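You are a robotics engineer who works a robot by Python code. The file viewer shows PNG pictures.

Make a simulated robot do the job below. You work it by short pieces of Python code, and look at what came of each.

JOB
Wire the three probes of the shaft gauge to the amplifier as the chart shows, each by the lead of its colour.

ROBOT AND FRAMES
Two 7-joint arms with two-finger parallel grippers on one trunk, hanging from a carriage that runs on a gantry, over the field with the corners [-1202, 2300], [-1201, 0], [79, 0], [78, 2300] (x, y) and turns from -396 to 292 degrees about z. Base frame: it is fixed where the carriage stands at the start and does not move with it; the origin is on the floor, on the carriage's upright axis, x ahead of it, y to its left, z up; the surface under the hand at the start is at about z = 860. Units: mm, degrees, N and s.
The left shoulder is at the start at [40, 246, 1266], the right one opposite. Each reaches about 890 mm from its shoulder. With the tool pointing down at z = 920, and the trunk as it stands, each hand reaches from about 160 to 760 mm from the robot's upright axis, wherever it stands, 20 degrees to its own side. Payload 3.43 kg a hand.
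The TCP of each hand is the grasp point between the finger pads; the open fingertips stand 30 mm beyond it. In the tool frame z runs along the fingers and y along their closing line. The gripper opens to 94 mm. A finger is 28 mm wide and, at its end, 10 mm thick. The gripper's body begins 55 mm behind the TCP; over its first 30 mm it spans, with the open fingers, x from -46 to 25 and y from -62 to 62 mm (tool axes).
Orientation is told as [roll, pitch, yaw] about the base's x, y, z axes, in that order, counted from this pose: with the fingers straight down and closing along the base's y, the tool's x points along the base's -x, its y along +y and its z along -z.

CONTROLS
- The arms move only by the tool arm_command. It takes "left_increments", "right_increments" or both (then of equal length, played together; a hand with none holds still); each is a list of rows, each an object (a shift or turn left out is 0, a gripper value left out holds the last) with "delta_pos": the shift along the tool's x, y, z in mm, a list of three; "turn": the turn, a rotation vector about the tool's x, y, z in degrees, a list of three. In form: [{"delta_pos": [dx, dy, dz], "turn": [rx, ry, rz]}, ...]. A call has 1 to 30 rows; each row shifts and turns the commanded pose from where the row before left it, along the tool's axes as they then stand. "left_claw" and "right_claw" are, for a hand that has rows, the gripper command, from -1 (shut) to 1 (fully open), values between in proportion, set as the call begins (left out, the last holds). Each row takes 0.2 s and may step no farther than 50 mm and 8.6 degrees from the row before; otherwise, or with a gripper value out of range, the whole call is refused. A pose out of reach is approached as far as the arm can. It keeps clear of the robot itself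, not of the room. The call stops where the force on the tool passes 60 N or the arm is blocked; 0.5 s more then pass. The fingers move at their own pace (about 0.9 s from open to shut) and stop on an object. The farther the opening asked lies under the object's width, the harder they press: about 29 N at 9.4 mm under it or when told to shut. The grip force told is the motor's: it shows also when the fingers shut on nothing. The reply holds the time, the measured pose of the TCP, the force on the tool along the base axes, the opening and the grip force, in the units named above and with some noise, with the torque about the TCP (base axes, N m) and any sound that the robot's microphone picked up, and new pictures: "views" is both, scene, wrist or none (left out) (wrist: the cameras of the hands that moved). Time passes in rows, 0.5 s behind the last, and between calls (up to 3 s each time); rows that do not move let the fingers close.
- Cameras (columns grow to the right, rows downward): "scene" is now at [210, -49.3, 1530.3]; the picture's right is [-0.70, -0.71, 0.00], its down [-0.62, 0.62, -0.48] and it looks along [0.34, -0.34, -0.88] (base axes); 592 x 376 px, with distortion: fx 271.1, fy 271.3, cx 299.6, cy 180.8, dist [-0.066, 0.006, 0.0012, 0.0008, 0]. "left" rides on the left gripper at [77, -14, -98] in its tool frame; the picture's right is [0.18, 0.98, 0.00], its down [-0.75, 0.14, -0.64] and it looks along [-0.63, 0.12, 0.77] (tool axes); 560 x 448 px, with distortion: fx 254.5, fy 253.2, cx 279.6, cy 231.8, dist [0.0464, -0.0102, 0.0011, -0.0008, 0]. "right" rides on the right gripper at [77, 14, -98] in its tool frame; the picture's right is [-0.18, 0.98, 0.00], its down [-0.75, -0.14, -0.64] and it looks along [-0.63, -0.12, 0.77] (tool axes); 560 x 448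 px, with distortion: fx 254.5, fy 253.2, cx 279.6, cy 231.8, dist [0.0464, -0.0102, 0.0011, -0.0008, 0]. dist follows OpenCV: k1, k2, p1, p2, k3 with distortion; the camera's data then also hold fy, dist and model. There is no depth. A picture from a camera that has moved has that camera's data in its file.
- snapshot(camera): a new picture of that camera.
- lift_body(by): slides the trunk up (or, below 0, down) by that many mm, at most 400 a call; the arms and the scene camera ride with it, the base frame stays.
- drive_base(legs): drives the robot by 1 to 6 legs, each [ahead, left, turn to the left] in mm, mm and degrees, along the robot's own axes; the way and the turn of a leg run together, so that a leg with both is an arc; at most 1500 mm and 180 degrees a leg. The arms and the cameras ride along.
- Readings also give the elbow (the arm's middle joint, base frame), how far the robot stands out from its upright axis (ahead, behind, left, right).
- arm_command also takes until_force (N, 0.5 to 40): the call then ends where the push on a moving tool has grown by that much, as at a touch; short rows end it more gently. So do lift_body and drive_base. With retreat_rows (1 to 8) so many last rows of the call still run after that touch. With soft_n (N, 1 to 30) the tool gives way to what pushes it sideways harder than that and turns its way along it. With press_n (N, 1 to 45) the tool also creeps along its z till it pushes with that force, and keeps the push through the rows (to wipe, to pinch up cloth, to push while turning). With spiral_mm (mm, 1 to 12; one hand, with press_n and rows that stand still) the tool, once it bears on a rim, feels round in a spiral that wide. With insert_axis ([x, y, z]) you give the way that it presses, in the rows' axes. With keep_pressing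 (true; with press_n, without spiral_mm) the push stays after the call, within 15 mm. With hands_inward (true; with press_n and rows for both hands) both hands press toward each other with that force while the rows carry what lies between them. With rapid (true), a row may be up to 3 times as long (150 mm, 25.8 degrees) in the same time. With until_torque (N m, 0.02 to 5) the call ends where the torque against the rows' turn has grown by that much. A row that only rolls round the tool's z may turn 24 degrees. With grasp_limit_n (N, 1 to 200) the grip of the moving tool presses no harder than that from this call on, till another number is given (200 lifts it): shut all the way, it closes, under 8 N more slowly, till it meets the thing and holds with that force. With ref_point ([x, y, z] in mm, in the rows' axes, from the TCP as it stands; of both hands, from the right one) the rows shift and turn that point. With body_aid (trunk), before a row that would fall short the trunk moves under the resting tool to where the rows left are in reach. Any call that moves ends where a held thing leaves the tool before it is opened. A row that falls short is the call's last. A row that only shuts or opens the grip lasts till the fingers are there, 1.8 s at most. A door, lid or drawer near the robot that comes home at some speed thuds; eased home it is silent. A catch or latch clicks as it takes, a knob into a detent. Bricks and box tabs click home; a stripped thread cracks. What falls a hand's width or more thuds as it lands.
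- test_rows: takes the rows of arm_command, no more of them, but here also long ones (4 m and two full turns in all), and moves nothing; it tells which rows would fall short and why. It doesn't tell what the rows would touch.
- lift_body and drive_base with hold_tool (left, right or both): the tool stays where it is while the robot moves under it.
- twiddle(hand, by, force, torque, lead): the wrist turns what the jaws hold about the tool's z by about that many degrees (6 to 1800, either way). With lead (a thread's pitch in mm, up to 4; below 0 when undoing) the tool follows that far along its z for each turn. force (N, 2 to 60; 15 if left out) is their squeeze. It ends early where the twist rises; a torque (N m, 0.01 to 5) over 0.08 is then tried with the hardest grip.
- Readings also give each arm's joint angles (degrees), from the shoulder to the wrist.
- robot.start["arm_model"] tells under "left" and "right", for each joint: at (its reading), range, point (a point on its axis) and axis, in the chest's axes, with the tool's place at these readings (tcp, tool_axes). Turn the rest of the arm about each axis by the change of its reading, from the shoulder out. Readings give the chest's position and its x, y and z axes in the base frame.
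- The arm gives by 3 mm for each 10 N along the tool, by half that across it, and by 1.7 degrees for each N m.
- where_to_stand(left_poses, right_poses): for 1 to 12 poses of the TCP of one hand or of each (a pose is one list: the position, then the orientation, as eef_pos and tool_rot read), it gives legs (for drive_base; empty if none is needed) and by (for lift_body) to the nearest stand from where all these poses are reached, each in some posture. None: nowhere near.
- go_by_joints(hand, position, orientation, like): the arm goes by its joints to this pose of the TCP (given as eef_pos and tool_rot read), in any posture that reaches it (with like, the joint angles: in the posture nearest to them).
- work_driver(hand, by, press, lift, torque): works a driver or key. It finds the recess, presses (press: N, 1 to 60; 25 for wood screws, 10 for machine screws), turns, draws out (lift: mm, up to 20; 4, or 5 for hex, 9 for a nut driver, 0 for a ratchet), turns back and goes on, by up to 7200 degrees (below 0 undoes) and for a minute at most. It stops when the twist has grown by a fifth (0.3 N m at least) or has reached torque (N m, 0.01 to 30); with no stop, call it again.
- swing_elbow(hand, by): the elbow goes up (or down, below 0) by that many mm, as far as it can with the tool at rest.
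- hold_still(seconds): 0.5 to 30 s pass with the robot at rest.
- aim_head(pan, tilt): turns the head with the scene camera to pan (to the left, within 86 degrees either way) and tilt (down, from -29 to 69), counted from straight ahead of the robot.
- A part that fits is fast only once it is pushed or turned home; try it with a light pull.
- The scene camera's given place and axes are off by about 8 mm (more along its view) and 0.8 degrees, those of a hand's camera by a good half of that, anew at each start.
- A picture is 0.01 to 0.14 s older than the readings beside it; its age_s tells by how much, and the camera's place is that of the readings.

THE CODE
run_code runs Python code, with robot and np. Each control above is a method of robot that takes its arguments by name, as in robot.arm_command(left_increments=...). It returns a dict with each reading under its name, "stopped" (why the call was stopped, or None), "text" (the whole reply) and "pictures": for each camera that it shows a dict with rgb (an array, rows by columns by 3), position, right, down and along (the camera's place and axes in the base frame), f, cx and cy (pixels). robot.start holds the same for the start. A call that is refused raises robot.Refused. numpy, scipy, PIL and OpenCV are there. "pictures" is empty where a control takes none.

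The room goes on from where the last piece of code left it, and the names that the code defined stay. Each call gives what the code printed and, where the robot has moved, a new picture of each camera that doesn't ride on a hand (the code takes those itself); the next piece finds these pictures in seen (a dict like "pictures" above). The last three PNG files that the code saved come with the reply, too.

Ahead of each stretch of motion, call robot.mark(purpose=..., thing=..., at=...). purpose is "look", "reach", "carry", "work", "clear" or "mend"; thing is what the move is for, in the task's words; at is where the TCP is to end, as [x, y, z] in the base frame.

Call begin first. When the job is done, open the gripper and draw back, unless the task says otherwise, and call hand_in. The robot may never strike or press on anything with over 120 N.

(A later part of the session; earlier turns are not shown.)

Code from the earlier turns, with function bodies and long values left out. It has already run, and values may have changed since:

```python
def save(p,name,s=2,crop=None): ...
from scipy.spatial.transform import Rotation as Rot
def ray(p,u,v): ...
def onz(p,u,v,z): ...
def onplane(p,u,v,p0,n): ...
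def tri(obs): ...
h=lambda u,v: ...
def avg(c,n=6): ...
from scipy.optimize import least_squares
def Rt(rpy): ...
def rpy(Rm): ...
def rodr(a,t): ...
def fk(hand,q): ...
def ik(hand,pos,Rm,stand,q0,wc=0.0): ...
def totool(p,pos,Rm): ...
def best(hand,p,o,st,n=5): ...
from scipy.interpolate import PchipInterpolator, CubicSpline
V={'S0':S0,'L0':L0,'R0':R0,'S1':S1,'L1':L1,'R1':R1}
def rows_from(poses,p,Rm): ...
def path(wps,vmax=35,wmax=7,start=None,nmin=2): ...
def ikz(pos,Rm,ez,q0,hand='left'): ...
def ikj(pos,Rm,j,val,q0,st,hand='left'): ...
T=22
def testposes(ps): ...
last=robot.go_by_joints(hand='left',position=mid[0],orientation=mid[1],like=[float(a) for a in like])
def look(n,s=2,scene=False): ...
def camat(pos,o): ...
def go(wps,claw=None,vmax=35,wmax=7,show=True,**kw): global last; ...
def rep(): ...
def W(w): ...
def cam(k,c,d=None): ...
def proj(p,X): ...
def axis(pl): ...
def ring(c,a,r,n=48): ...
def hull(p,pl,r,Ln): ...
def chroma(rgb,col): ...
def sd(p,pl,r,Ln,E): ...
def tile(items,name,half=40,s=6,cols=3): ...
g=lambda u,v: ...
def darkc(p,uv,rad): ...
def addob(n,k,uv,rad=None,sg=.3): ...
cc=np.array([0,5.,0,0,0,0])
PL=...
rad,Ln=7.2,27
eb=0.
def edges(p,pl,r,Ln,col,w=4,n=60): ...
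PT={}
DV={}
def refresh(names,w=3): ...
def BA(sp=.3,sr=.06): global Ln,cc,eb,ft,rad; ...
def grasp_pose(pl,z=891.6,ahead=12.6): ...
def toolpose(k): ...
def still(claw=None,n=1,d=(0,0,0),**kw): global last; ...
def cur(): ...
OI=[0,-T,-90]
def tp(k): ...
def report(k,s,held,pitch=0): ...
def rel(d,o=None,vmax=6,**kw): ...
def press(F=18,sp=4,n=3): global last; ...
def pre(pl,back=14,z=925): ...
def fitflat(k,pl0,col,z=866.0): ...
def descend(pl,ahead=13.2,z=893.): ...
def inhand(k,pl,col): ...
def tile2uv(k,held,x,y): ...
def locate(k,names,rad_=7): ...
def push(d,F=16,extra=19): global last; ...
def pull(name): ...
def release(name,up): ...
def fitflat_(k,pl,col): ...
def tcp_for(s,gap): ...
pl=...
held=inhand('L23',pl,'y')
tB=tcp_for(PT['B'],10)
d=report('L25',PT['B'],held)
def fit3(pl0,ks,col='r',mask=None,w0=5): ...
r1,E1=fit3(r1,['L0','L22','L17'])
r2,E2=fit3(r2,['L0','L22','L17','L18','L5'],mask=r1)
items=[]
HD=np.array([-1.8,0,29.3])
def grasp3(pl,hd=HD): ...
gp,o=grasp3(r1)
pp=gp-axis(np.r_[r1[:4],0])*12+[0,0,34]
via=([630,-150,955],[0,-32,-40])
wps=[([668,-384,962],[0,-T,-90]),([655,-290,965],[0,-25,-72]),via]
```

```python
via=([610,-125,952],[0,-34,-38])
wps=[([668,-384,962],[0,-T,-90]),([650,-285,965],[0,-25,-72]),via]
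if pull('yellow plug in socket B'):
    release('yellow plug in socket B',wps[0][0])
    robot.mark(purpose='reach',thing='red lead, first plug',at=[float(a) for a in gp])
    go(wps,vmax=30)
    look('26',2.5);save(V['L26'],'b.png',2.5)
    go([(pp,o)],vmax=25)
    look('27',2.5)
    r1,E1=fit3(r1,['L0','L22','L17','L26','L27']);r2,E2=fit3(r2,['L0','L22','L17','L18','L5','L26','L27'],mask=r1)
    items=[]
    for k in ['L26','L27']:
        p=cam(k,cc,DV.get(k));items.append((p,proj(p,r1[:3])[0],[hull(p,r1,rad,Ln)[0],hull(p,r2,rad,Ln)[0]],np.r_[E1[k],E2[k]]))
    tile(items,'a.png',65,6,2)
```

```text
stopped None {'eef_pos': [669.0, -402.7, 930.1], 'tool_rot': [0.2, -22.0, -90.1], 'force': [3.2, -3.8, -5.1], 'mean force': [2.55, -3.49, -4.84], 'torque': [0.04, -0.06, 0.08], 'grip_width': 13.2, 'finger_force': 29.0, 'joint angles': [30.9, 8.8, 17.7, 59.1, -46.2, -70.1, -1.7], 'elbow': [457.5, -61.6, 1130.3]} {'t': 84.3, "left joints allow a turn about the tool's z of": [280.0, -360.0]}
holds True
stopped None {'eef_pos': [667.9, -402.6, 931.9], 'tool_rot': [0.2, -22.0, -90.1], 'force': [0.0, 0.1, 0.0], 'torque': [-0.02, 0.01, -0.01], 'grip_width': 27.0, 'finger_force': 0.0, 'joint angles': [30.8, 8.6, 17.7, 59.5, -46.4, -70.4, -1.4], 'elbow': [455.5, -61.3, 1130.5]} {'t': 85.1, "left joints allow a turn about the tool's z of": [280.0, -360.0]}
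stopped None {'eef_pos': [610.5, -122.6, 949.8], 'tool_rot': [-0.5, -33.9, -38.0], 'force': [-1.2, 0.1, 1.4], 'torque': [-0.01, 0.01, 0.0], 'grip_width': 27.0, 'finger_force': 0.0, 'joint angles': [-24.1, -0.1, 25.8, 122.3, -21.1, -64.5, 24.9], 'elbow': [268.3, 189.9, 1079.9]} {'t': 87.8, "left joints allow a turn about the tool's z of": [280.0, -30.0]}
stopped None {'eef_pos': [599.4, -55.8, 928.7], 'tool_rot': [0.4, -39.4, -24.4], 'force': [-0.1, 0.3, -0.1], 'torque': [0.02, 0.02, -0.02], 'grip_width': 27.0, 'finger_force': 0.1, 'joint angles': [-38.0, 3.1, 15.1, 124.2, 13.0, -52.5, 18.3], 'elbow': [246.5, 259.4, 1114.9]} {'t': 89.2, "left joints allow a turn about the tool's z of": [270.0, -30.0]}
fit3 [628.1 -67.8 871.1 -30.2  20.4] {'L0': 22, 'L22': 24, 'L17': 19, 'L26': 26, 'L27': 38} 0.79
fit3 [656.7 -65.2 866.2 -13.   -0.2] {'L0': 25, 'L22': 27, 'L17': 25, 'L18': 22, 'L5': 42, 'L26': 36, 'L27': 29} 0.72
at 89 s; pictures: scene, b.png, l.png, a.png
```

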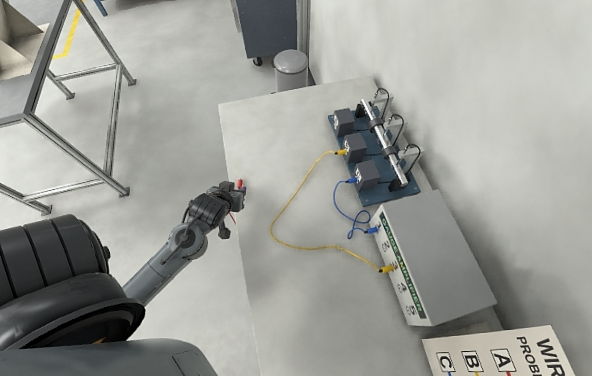

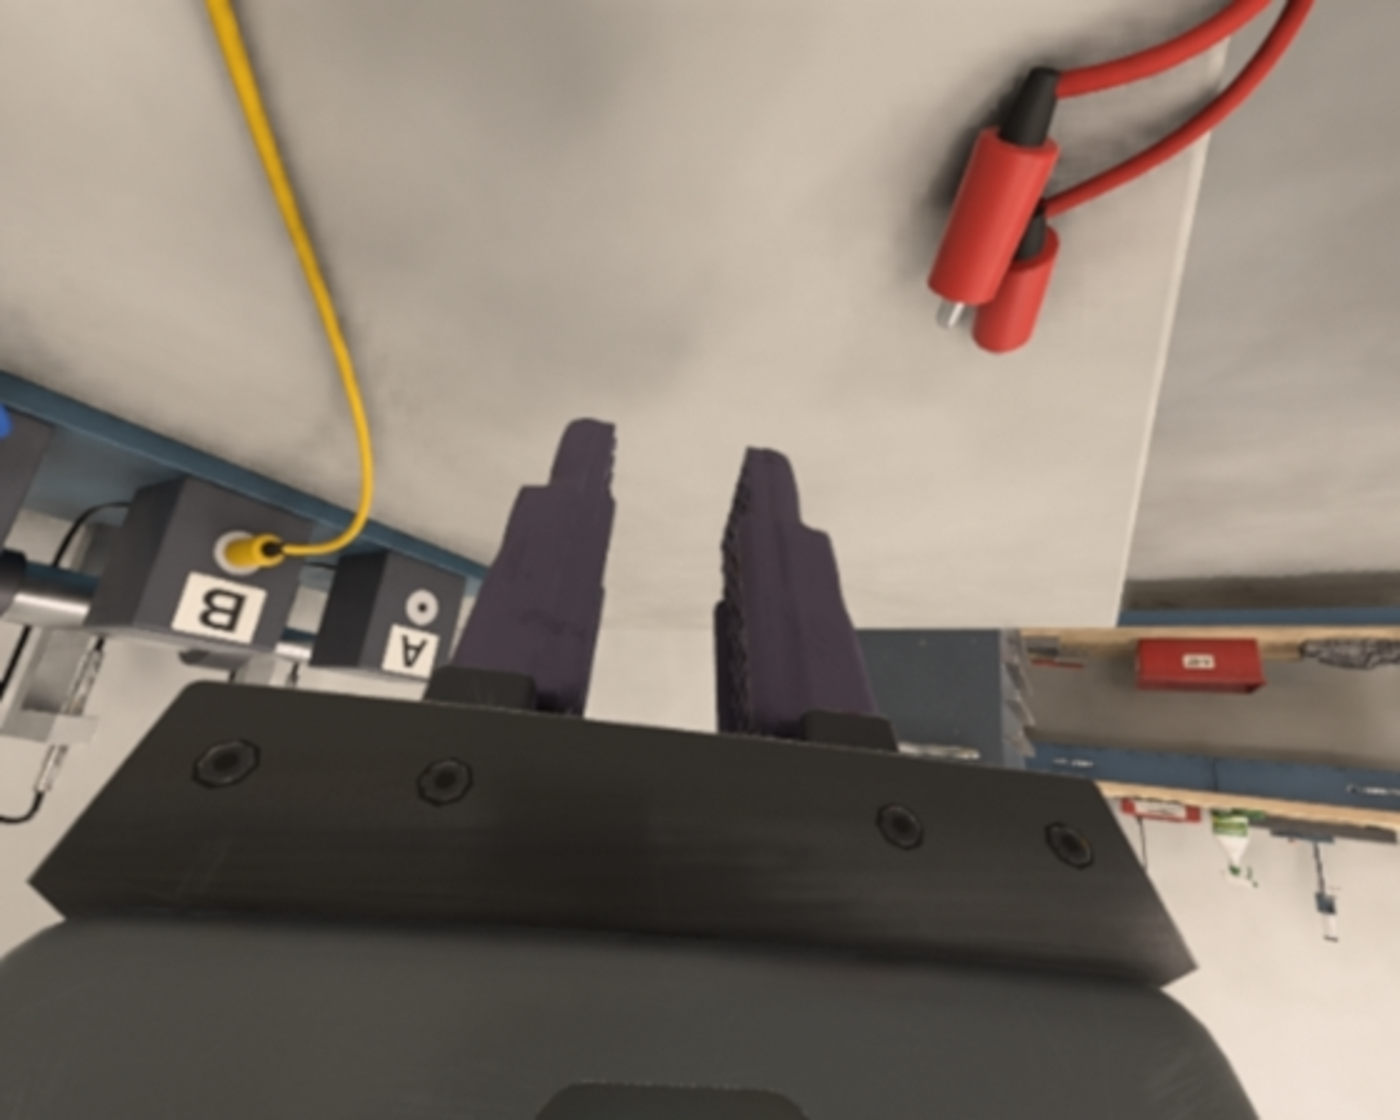

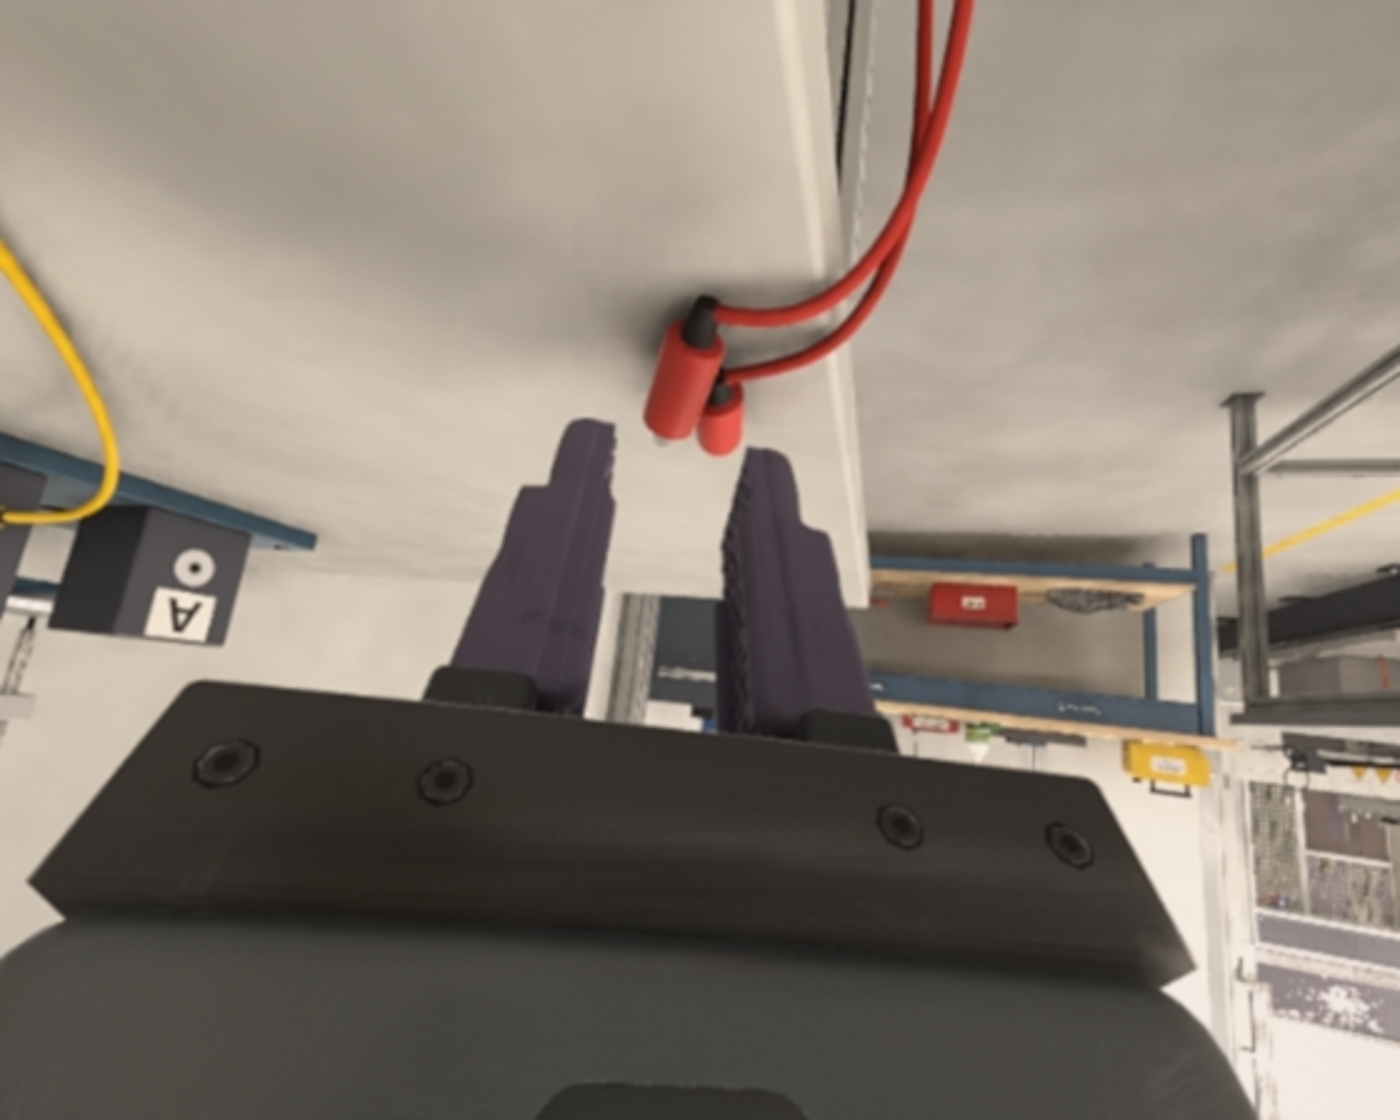

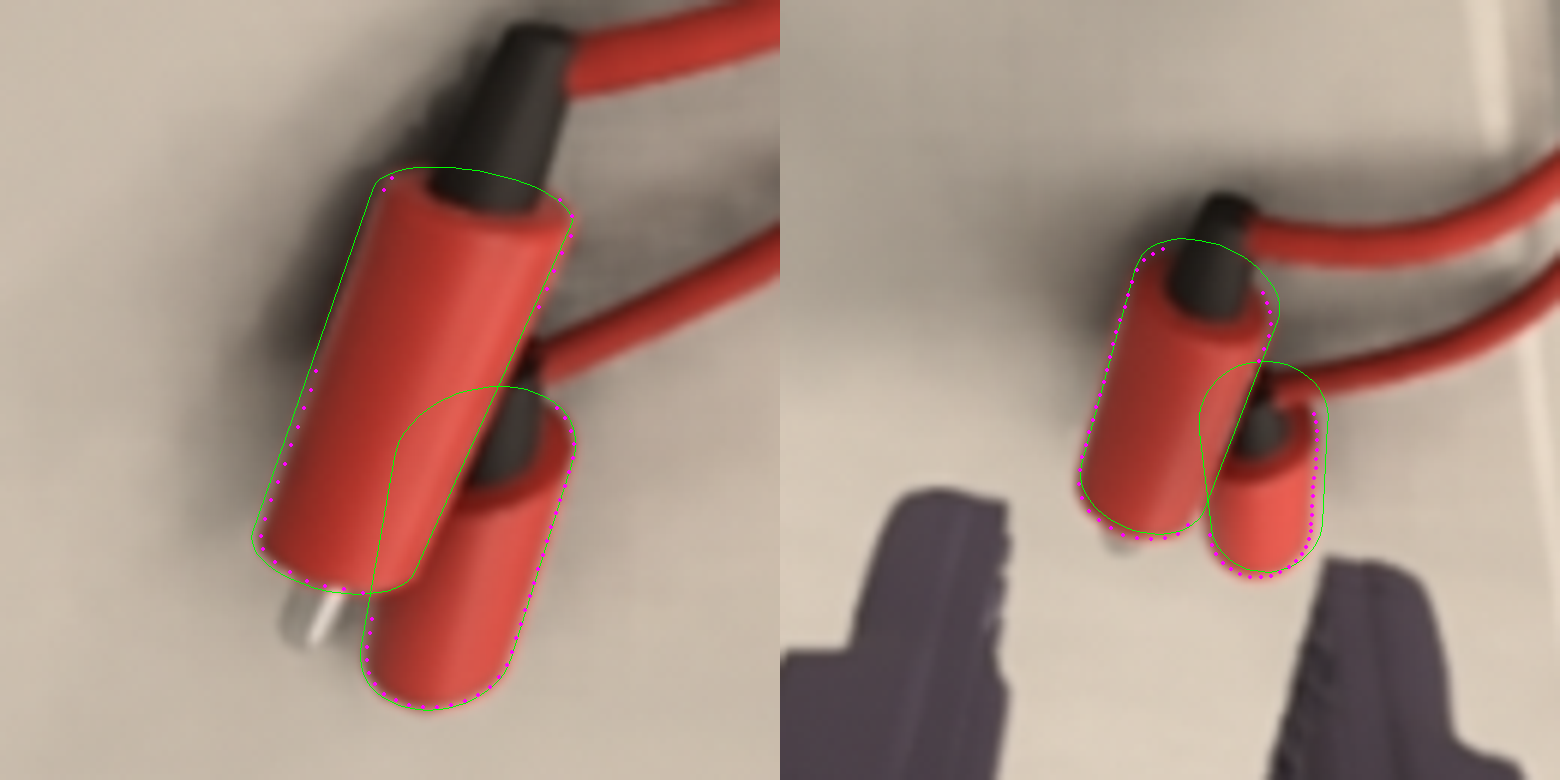

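```python
ks=['L0','L17','L22','L23','L26','L27']
anch={'L17':['y1'],'L22':['y2'],'L23':['y2'],'L0':['y1','y2']}
AE={(n,k):edges(cam(k,cc,DV.get(k)),PL[n],rad,Ln,'y',4) for k in anch for n in anch[k]}
AO={k:darkc(V[k],proj(cam(k,cc),PT['A'])[0],3.5) for k in ('L17','L26','L27')}
def jointred(ks):
    global r1,r2
    for it in range(3):
        E1={k:edges(cam(k,cc,DV.get(k)),r1,rad,Ln,'r',2.5) for k in ks}
        E2={k:edges(cam(k,cc,DV.get(k)),r2,rad,Ln,'r',2.5) for k in ks}
        E2={k:(E[sd(cam(k,cc,DV.get(k)),r1,rad,Ln,E)>2] if len(E) else E) for k,E in E2.items()}
        def f(x):
            out=[[(x[7]-866.1)/.3,x[9]/.5]]
            for i,k in enumerate(ks):
                d=x[11+6*i:17+6*i];p=cam(k,cc,d);out+=[d[:3]/.7,d[3:]/.07]
                if len(E1[k]): out.append((sd(p,x[:5],rad,Ln,E1[k])-x[10])/.7)
                if len(E2[k]): out.append((sd(p,x[5:10],rad,Ln,E2[k])-x[10])/.7)
                for n in anch.get(k,[]): out.append((sd(p,PL[n],rad,Ln,AE[n,k])-eb)/.7)
                if k in AO: out.append((proj(p,PT['A'])[0]-AO[k])/.3)
            return np.concatenate(out)
        s=least_squares(f,np.r_[r1,r2,eb,np.ravel([DV.get(k,np.zeros(6)) for k in ks])],loss='soft_l1');x=s.x
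        r1,r2=x[:5],x[5:10]
        for i,k in enumerate(ks): DV[k]=x[11+6*i:17+6*i]
    print(r1,r2,round(x[10],2),s.fun.std(),np.sqrt(np.diag(np.linalg.inv(s.jac.T@s.jac)))[:5],{k:DV[k][:3] for k in ks});return E1,E2
E1,E2=jointred(ks)
# cords
def curve3(a,b):
    pa,pb=cam('L26',cc,DV['L26']),cam('L27',cc,DV['L27']);b=np.array(b,float);t=np.linspace(0,len(b)-1,300);bb=CubicSpline(np.arange(len(b)),b)(t);out=[]
    for u in a:
        c=[tri([(pa,*g(*u)),(pb,*g(*v))]) for v in bb];out.append(min(c,key=lambda z:z[1][0])[0])
    return np.array(out)
Rz=Rot.from_euler('z',r1[3],degrees=True).as_matrix()
p26=cam('L26',cc,DV['L26']);p27=cam('L27',cc,DV['L27'])
for z in (863,866):
  print('r2 cord',[((onz(p26,*g(*u),z)-r1[:3])@Rz)[:2] for u in [(1050,208),(1100,187),(1150,161),(1200,126)]])
  print('  27',[((onz(p27,*g(*u),z)-r1[:3])@Rz)[:2] for u in [(730,376),(770,369),(800,359),(835,341)]])
  print('r1 cord',[((onz(p26,*g(*u),z)-r1[:3])@Rz)[:2] for u in [(1060,86),(1110,74),(1160,57),(1210,30)]])
  print('  27',[((onz(p27,*g(*u),z)-r1[:3])@Rz)[:2] for u in [(720,314),(760,319),(800,313),(830,298)]])
print('r2 rear',(r2[:3]-axis(r2)*Ln/2-r1[:3])@Rz,'boot end',(r2[:3]-axis(r2)*(Ln/2+10)-r1[:3])@Rz)
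gp,o=grasp3(r1);print(gp,o)
for c in ([13.8,0,30],[-13.4,0,30]): print('corner',(gp+Rt(o)@c-r1[:3])@Rz+[0,0,r1[2]])
items=[]
for k in ['L26','L27']:
    p=cam(k,cc,DV.get(k));fing=[proj(p,gp+np.array([[13.8,sg*y,30] for y in (11,21)]+[[-13.4,sg*y,30] for y in (21,11)])@Rt(o).T) for sg in (1,-1)]
    items.append((p,proj(p,r1[:3])[0],[hull(p,r1,rad,Ln)[0],hull(p,r2,rad,Ln)[0]]+fing,np.r_[E1[k],E2[k]]))
tile(items,'a.png',65,6,2)
```

```text
[628.2 -67.9 870.5 -30.5  21.2] [656.7 -65.5 866.1 -12.9  -0.9] -0.39 0.42943182514583617 [0.2 0.2 0.2 0.5 0.6] {'L0': array([-0.1, -0.4, -0.1]), 'L17': array([ 0.3, -0.3, -0. ]), 'L22': array([ 0.2,  0.1, -0.7]), 'L23': array([-0.1,  0.1, -0.5]), 'L26': array([-0.9, -0.3,  0.3]), 'L27': array([-1.2,  1. , -0.7])}
r2 cord [array([ 2.6, 14.4]), array([-3.1, 21.3]), array([-9.4, 26.9]), array([-16.6,  30.8])]
  27 [array([ 4.6, 13.9]), array([-3.7, 22.5]), array([-11.6,  27.7]), array([-22.5,  32.1])]
r1 cord [array([-21.4,   2.9]), array([-24. ,   9.9]), array([-27.1,  16.1]), array([-31.5,  20.9])]
  27 [array([-21.4,   3.4]), array([-23.4,  12.5]), array([-29.2,  20. ]), array([-36.7,  23.8])]
r2 cord [array([-0.1, 12.9]), array([-5.7, 19.6]), array([-11.7,  25.1]), array([-18.8,  28.8])]
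  27 [array([-0.8, 12.6]), array([-8.7, 20.9]), array([-16.4,  25.9]), array([-26.9,  30.1])]
r1 cord [array([-23.5,   1.6]), array([-26. ,   8.5]), array([-29.1,  14.5]), array([-33.3,  19.1])]
  27 [array([-25.8,   2.4]), array([-27.8,  11.2]), array([-33.4,  18.5]), array([-40.6,  22.1])]
r2 rear [10.2 12.3 -4.2] boot end [ 0.6  9.3 -4. ]
[609.8 -57.  890.7] [0, np.float64(-43.16777917400489), np.float64(-30.46626378395912)]
corner [-10.9  -0.  859.4]
corner [  8.9  -0.  878. ]
at 89 s; pictures: a.png
```

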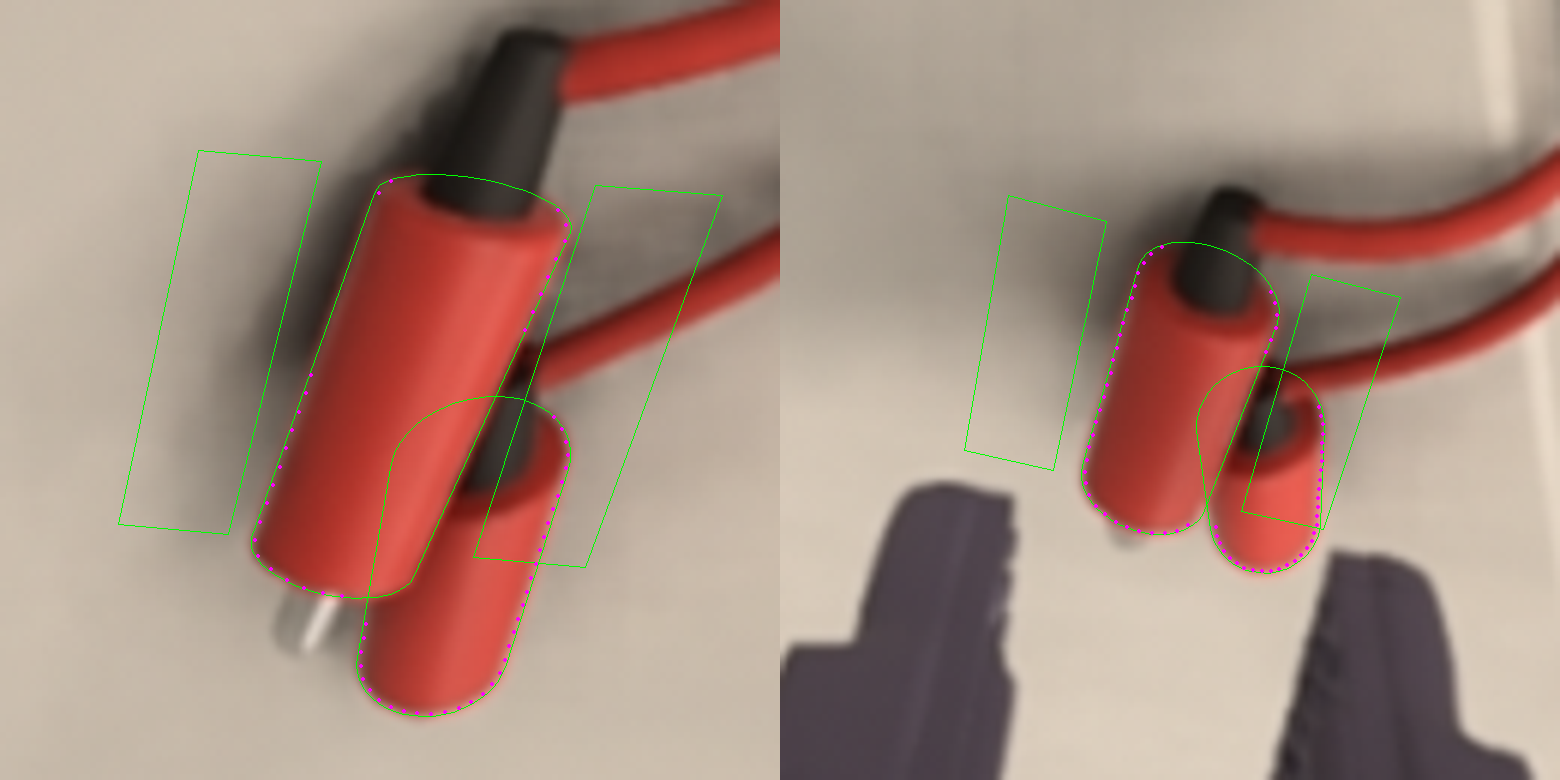

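```python
HR=np.array([-2.4,0,30.1])
gp,o=grasp3(r1,HR);print(gp,o)
go([(gp+[0,0,20],o),(gp+[0,0,11],o)],claw=W(22),vmax=7,wmax=2.5,until_force=2.5)
look('28',2.5)
AO['L28']=darkc(V['L28'],proj(cam('L28',cc),PT['A'])[0],3.5)
E1,E2=jointred(ks+['L28'])
gp,o=grasp3(r1,HR);pos,Q=tp('L28');print(gp-pos,o,rpy(Q))
p=cam('L28',cc,DV['L28']);tile([(p,proj(p,r1[:3])[0],[hull(p,r1,rad,Ln)[0],hull(p,r2,rad,Ln)[0]],E1['L28'])],'a.png',60,8,1)
```

```text
[609.  -56.5 890.8] [0, np.float64(-43.16777917400489), np.float64(-30.46626378395912)]
stopped None {'eef_pos': [607.7, -55.3, 901.3], 'tool_rot': [-0.3, -43.1, -30.3], 'force': [-0.7, 0.5, 0.6], 'torque': [-0.01, 0.01, 0.01], 'grip_width': 22.3, 'finger_force': 0.0, 'joint angles': [-39.0, 4.8, 17.5, 118.5, 3.8, -41.6, 22.5], 'elbow': [253.9, 266.0, 1122.8]} {'t': 90.8, "left joints allow a turn about the tool's z of": [250.0, -50.0]}
[628.2 -68.  870.6 -30.8  21.4] [656.6 -65.6 866.2 -13.2  -0.5] -0.42 0.4772762660901991 [0.2 0.2 0.2 0.4 0.6] {'L0': array([-0.1, -0.5, -0.1]), 'L17': array([ 0.3, -0.3, -0.1]), 'L22': array([ 0.2,  0.1, -0.7]), 'L23': array([-0.1,  0.1, -0.5]), 'L26': array([-0.9, -0.4,  0.4]), 'L27': array([-1.1,  0.9, -0.7]), 'L28': array([-0.2,  0.5,  0.1])}
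[  1.   -0.6 -10.7] [0, np.float64(-43.39530780865263), np.float64(-30.828875520048342)] [ -0.3 -43.2 -30.2]
at 91 s; pictures: scene, l.png, a.png
```

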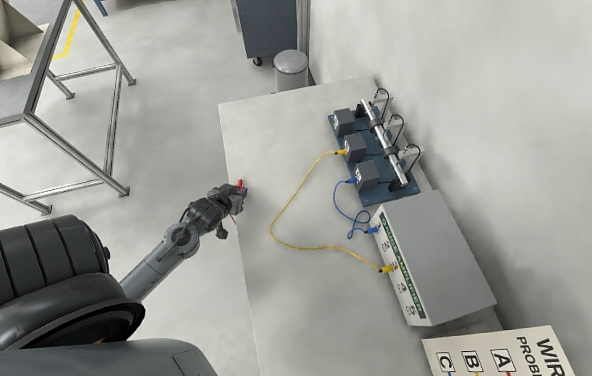

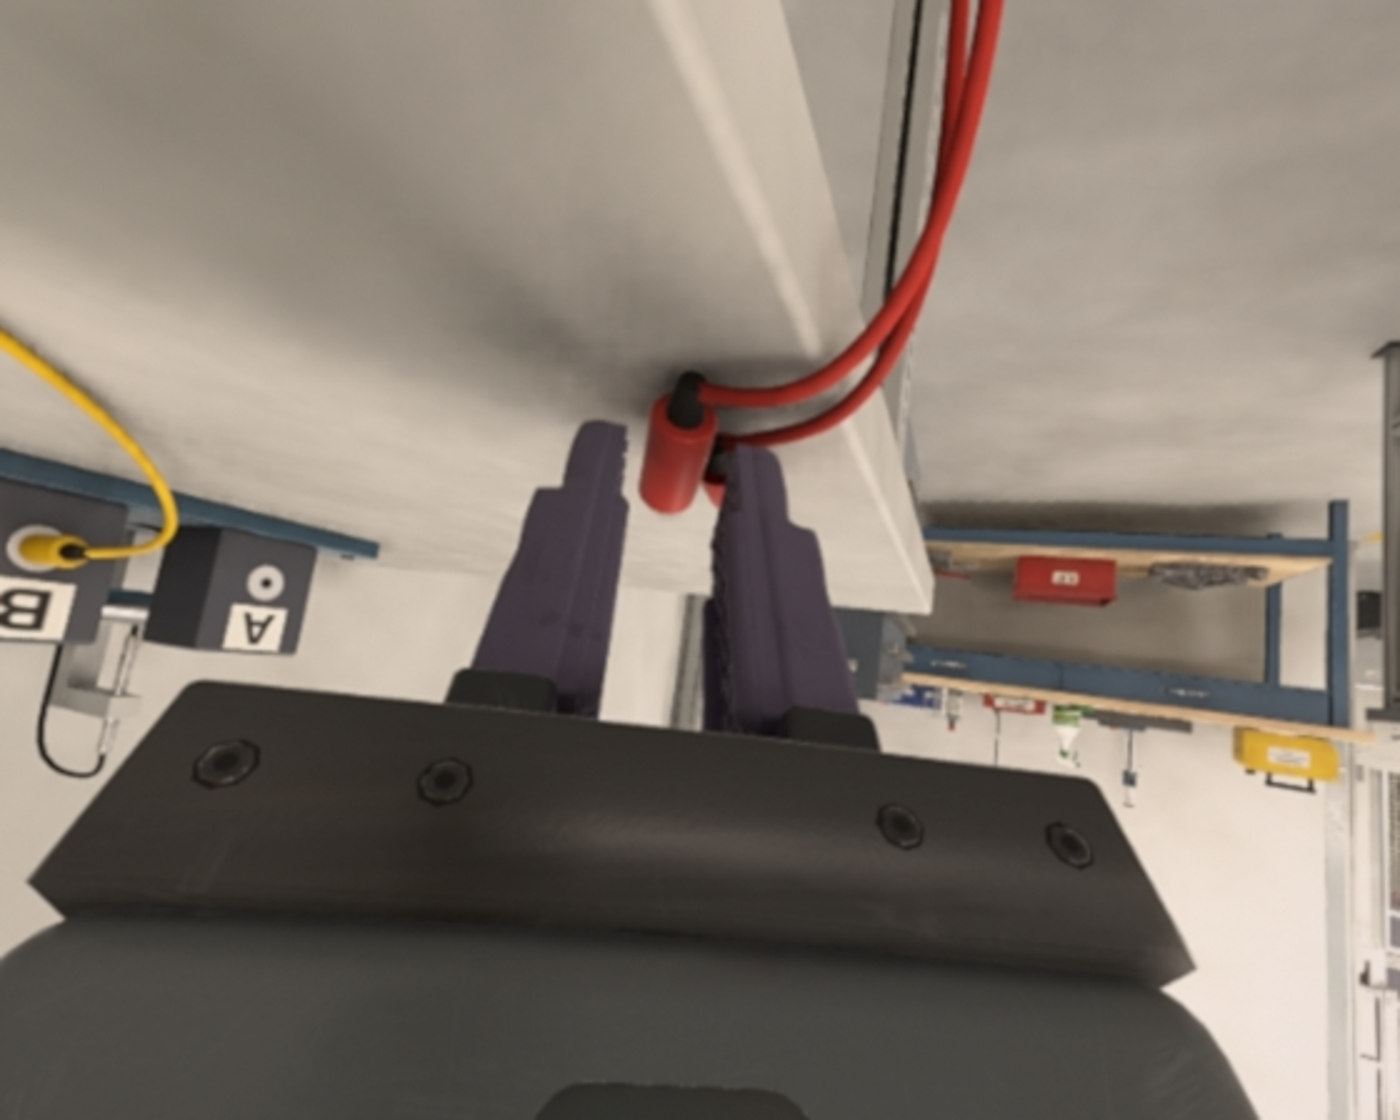

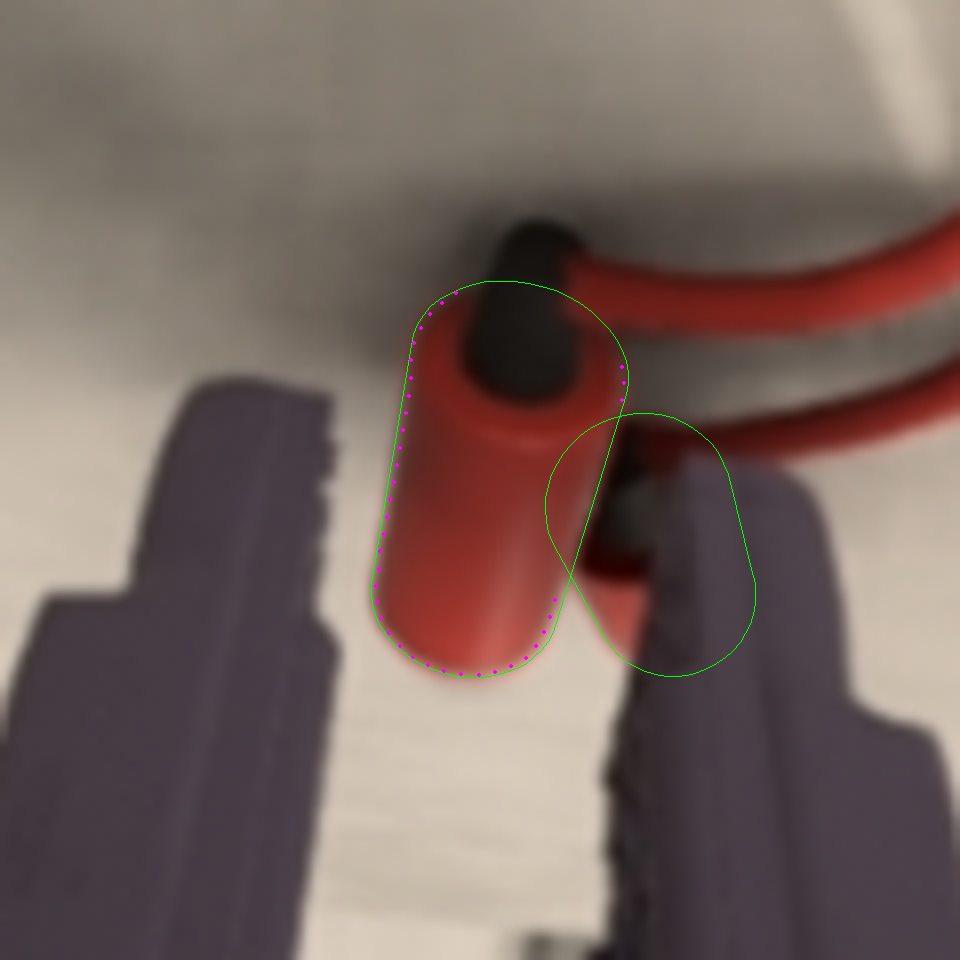

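```python
rel([.4,-.25,-10.2],o,vmax=3.5,until_force=2.5)
look('29',2.5)
def locred(k,pl):
    for w in (4,2.5):
        E=edges(cam(k,cc,DV.get(k)),pl,rad,Ln,'r',w);uv=darkc(V[k],proj(cam(k,cc),PT['A'])[0],3.5)
        s=least_squares(lambda d:np.r_[d[:3]/.7,d[3:]/.07,(proj(cam(k,cc,d),PT['A'])[0]-uv)/.3,(sd(cam(k,cc,d),pl,rad,Ln,E)+.42)/1.],np.zeros(6),loss='soft_l1');DV[k]=s.x
    pos,Q=tp(k);hd=Q.T@(pl[:3]-pos);print(s.x,'held',hd,'res',s.fun[8:].std())
    p=cam(k,cc,DV[k]);tile([(p,proj(p,pl[:3])[0],[hull(p,pl,rad,Ln)[0]],E)],'a.png',60,8,1);return hd
held=locred('L29',r1)
```

```text
stopped None {'eef_pos': [608.4, -55.4, 892.2], 'tool_rot': [0.1, -43.6, -30.9], 'force': [-0.8, 0.0, 1.0], 'torque': [0.02, -0.01, -0.01], 'grip_width': 22.3, 'finger_force': 0.1, 'joint angles': [-38.6, 4.8, 16.9, 116.5, 4.3, -39.5, 21.8], 'elbow': [257.0, 266.1, 1119.0]} {'t': 92.2, "left joints allow a turn about the tool's z of": [250.0, -50.0]}
[-0.6 -0.8  0.1  0.  -0.  -0. ] held [-1.5  1.  30.9] res 0.33189936733914294
at 93 s; pictures: scene, l.png, a.png
```

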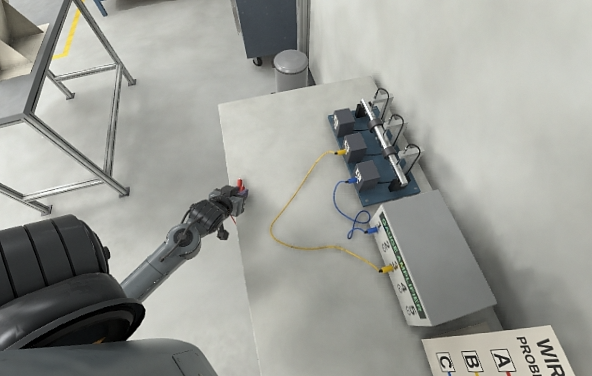

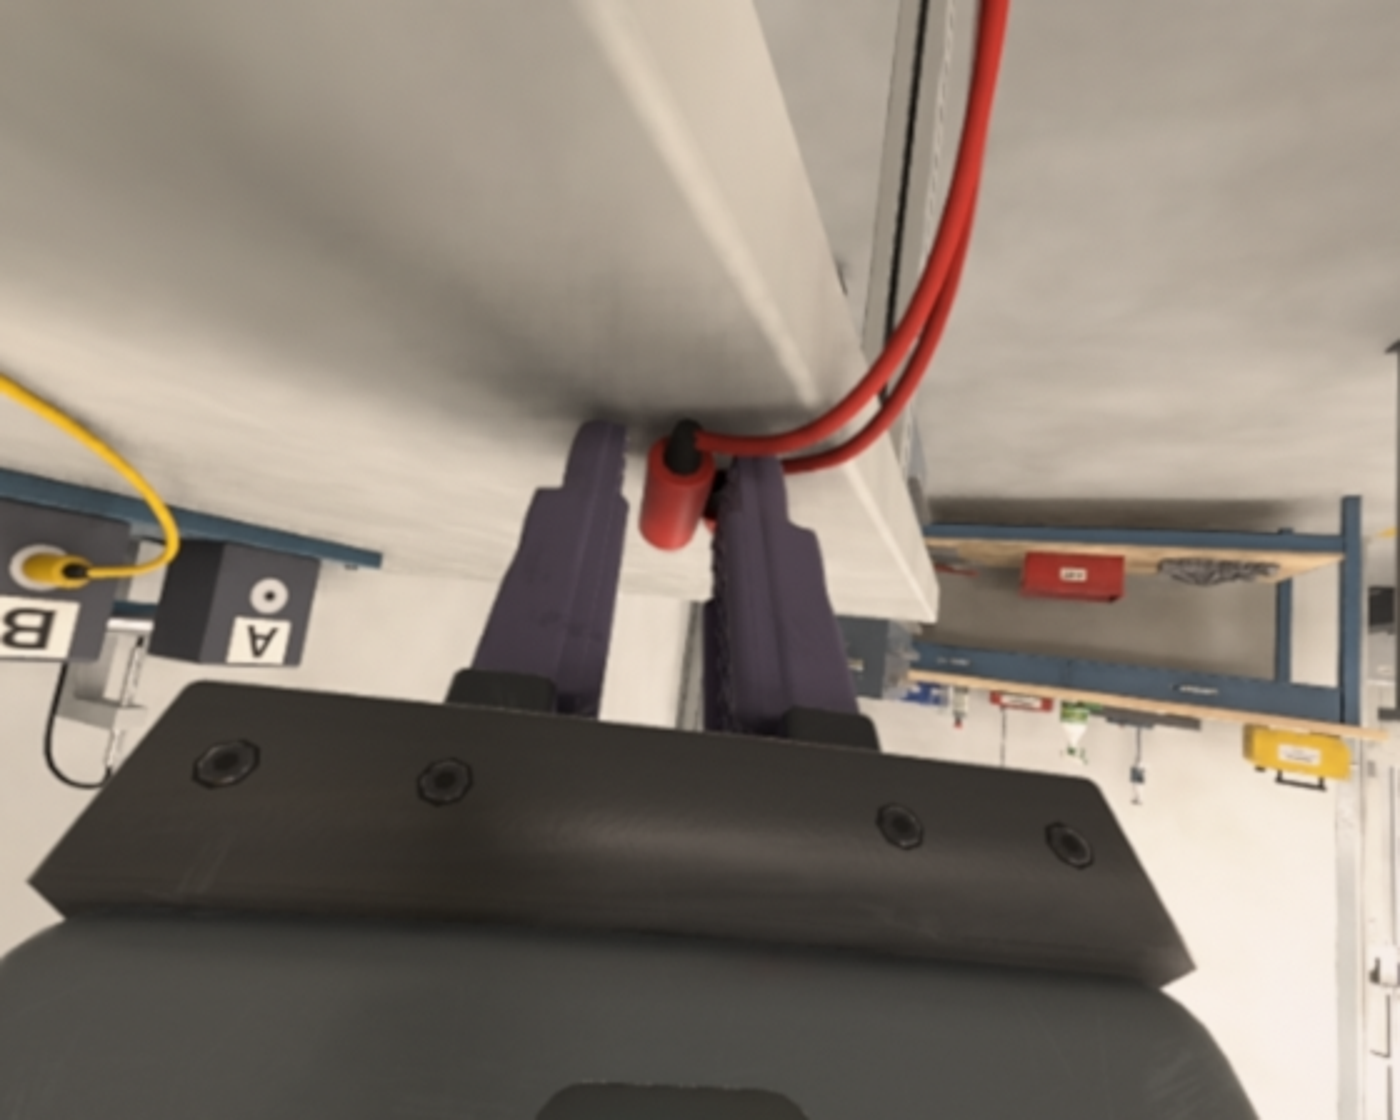

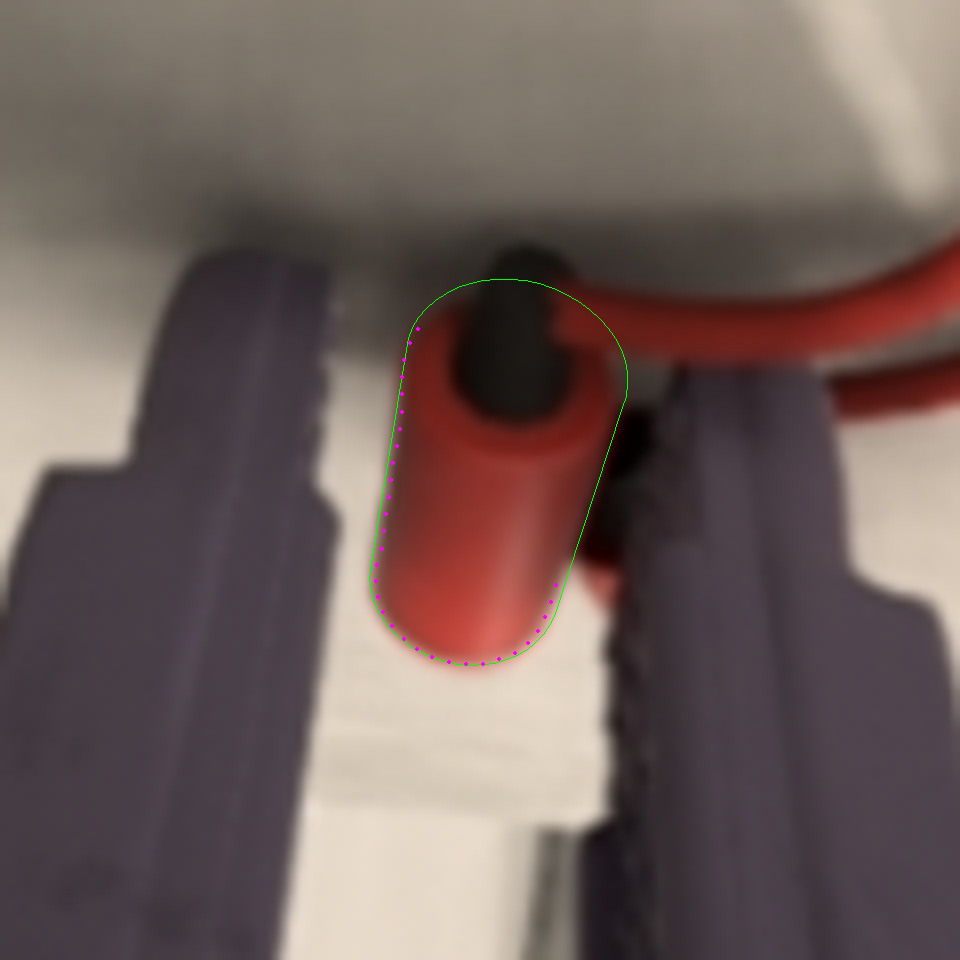

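```python
still(-1,2)
look('30',2.5)
held[1]=0
d=report('L30',PT['4'],held)
assert 11<last['left_grip_width']<15
robot.mark(purpose='carry',thing='red lead, plug to amplifier channel 4',at=[222,-403,931])
p,Q=cur()
go([(p+[-7,-14,9],o),(p+[-25,-75,32],[0,-38,-40])],vmax=14)
look('31',2.5,True)
```

```text
stopped None {'eef_pos': [608.4, -55.5, 892.4], 'tool_rot': [0.1, -43.6, -30.9], 'force': [0.0, -0.7, 0.1], 'mean force': [-0.05, 0.07, 0.4], 'torque': [-0.02, -0.03, -0.02], 'grip_width': 13.6, 'finger_force': 29.7, 'joint angles': [-38.6, 4.8, 17.0, 116.5, 4.3, -39.5, 21.8], 'elbow': [257.0, 266.1, 1119.0]} {'t': 93.9, "left joints allow a turn about the tool's z of": [250.0, -50.0]}
tcp [609.  -56.5 892. ] plug [628.3 -68.  870.7 -30.9  21.7] tip [646.4 -78.8 879.1] socket-tip [-424.3 -351.    24.6]
stopped None {'eef_pos': [583.8, -132.2, 922.3], 'tool_rot': [0.0, -37.8, -39.9], 'force': [0.2, 1.0, -1.1], 'torque': [0.01, 0.0, -0.01], 'grip_width': 13.6, 'finger_force': 28.9, 'joint angles': [-31.0, 6.5, 13.1, 120.5, -2.4, -54.7, 20.2], 'elbow': [281.2, 235.9, 1099.8]} {'t': 96.3, "left joints allow a turn about the tool's z of": [270.0, -40.0]}
at 97 s; pictures: scene, a.png, l.png, s.png
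```

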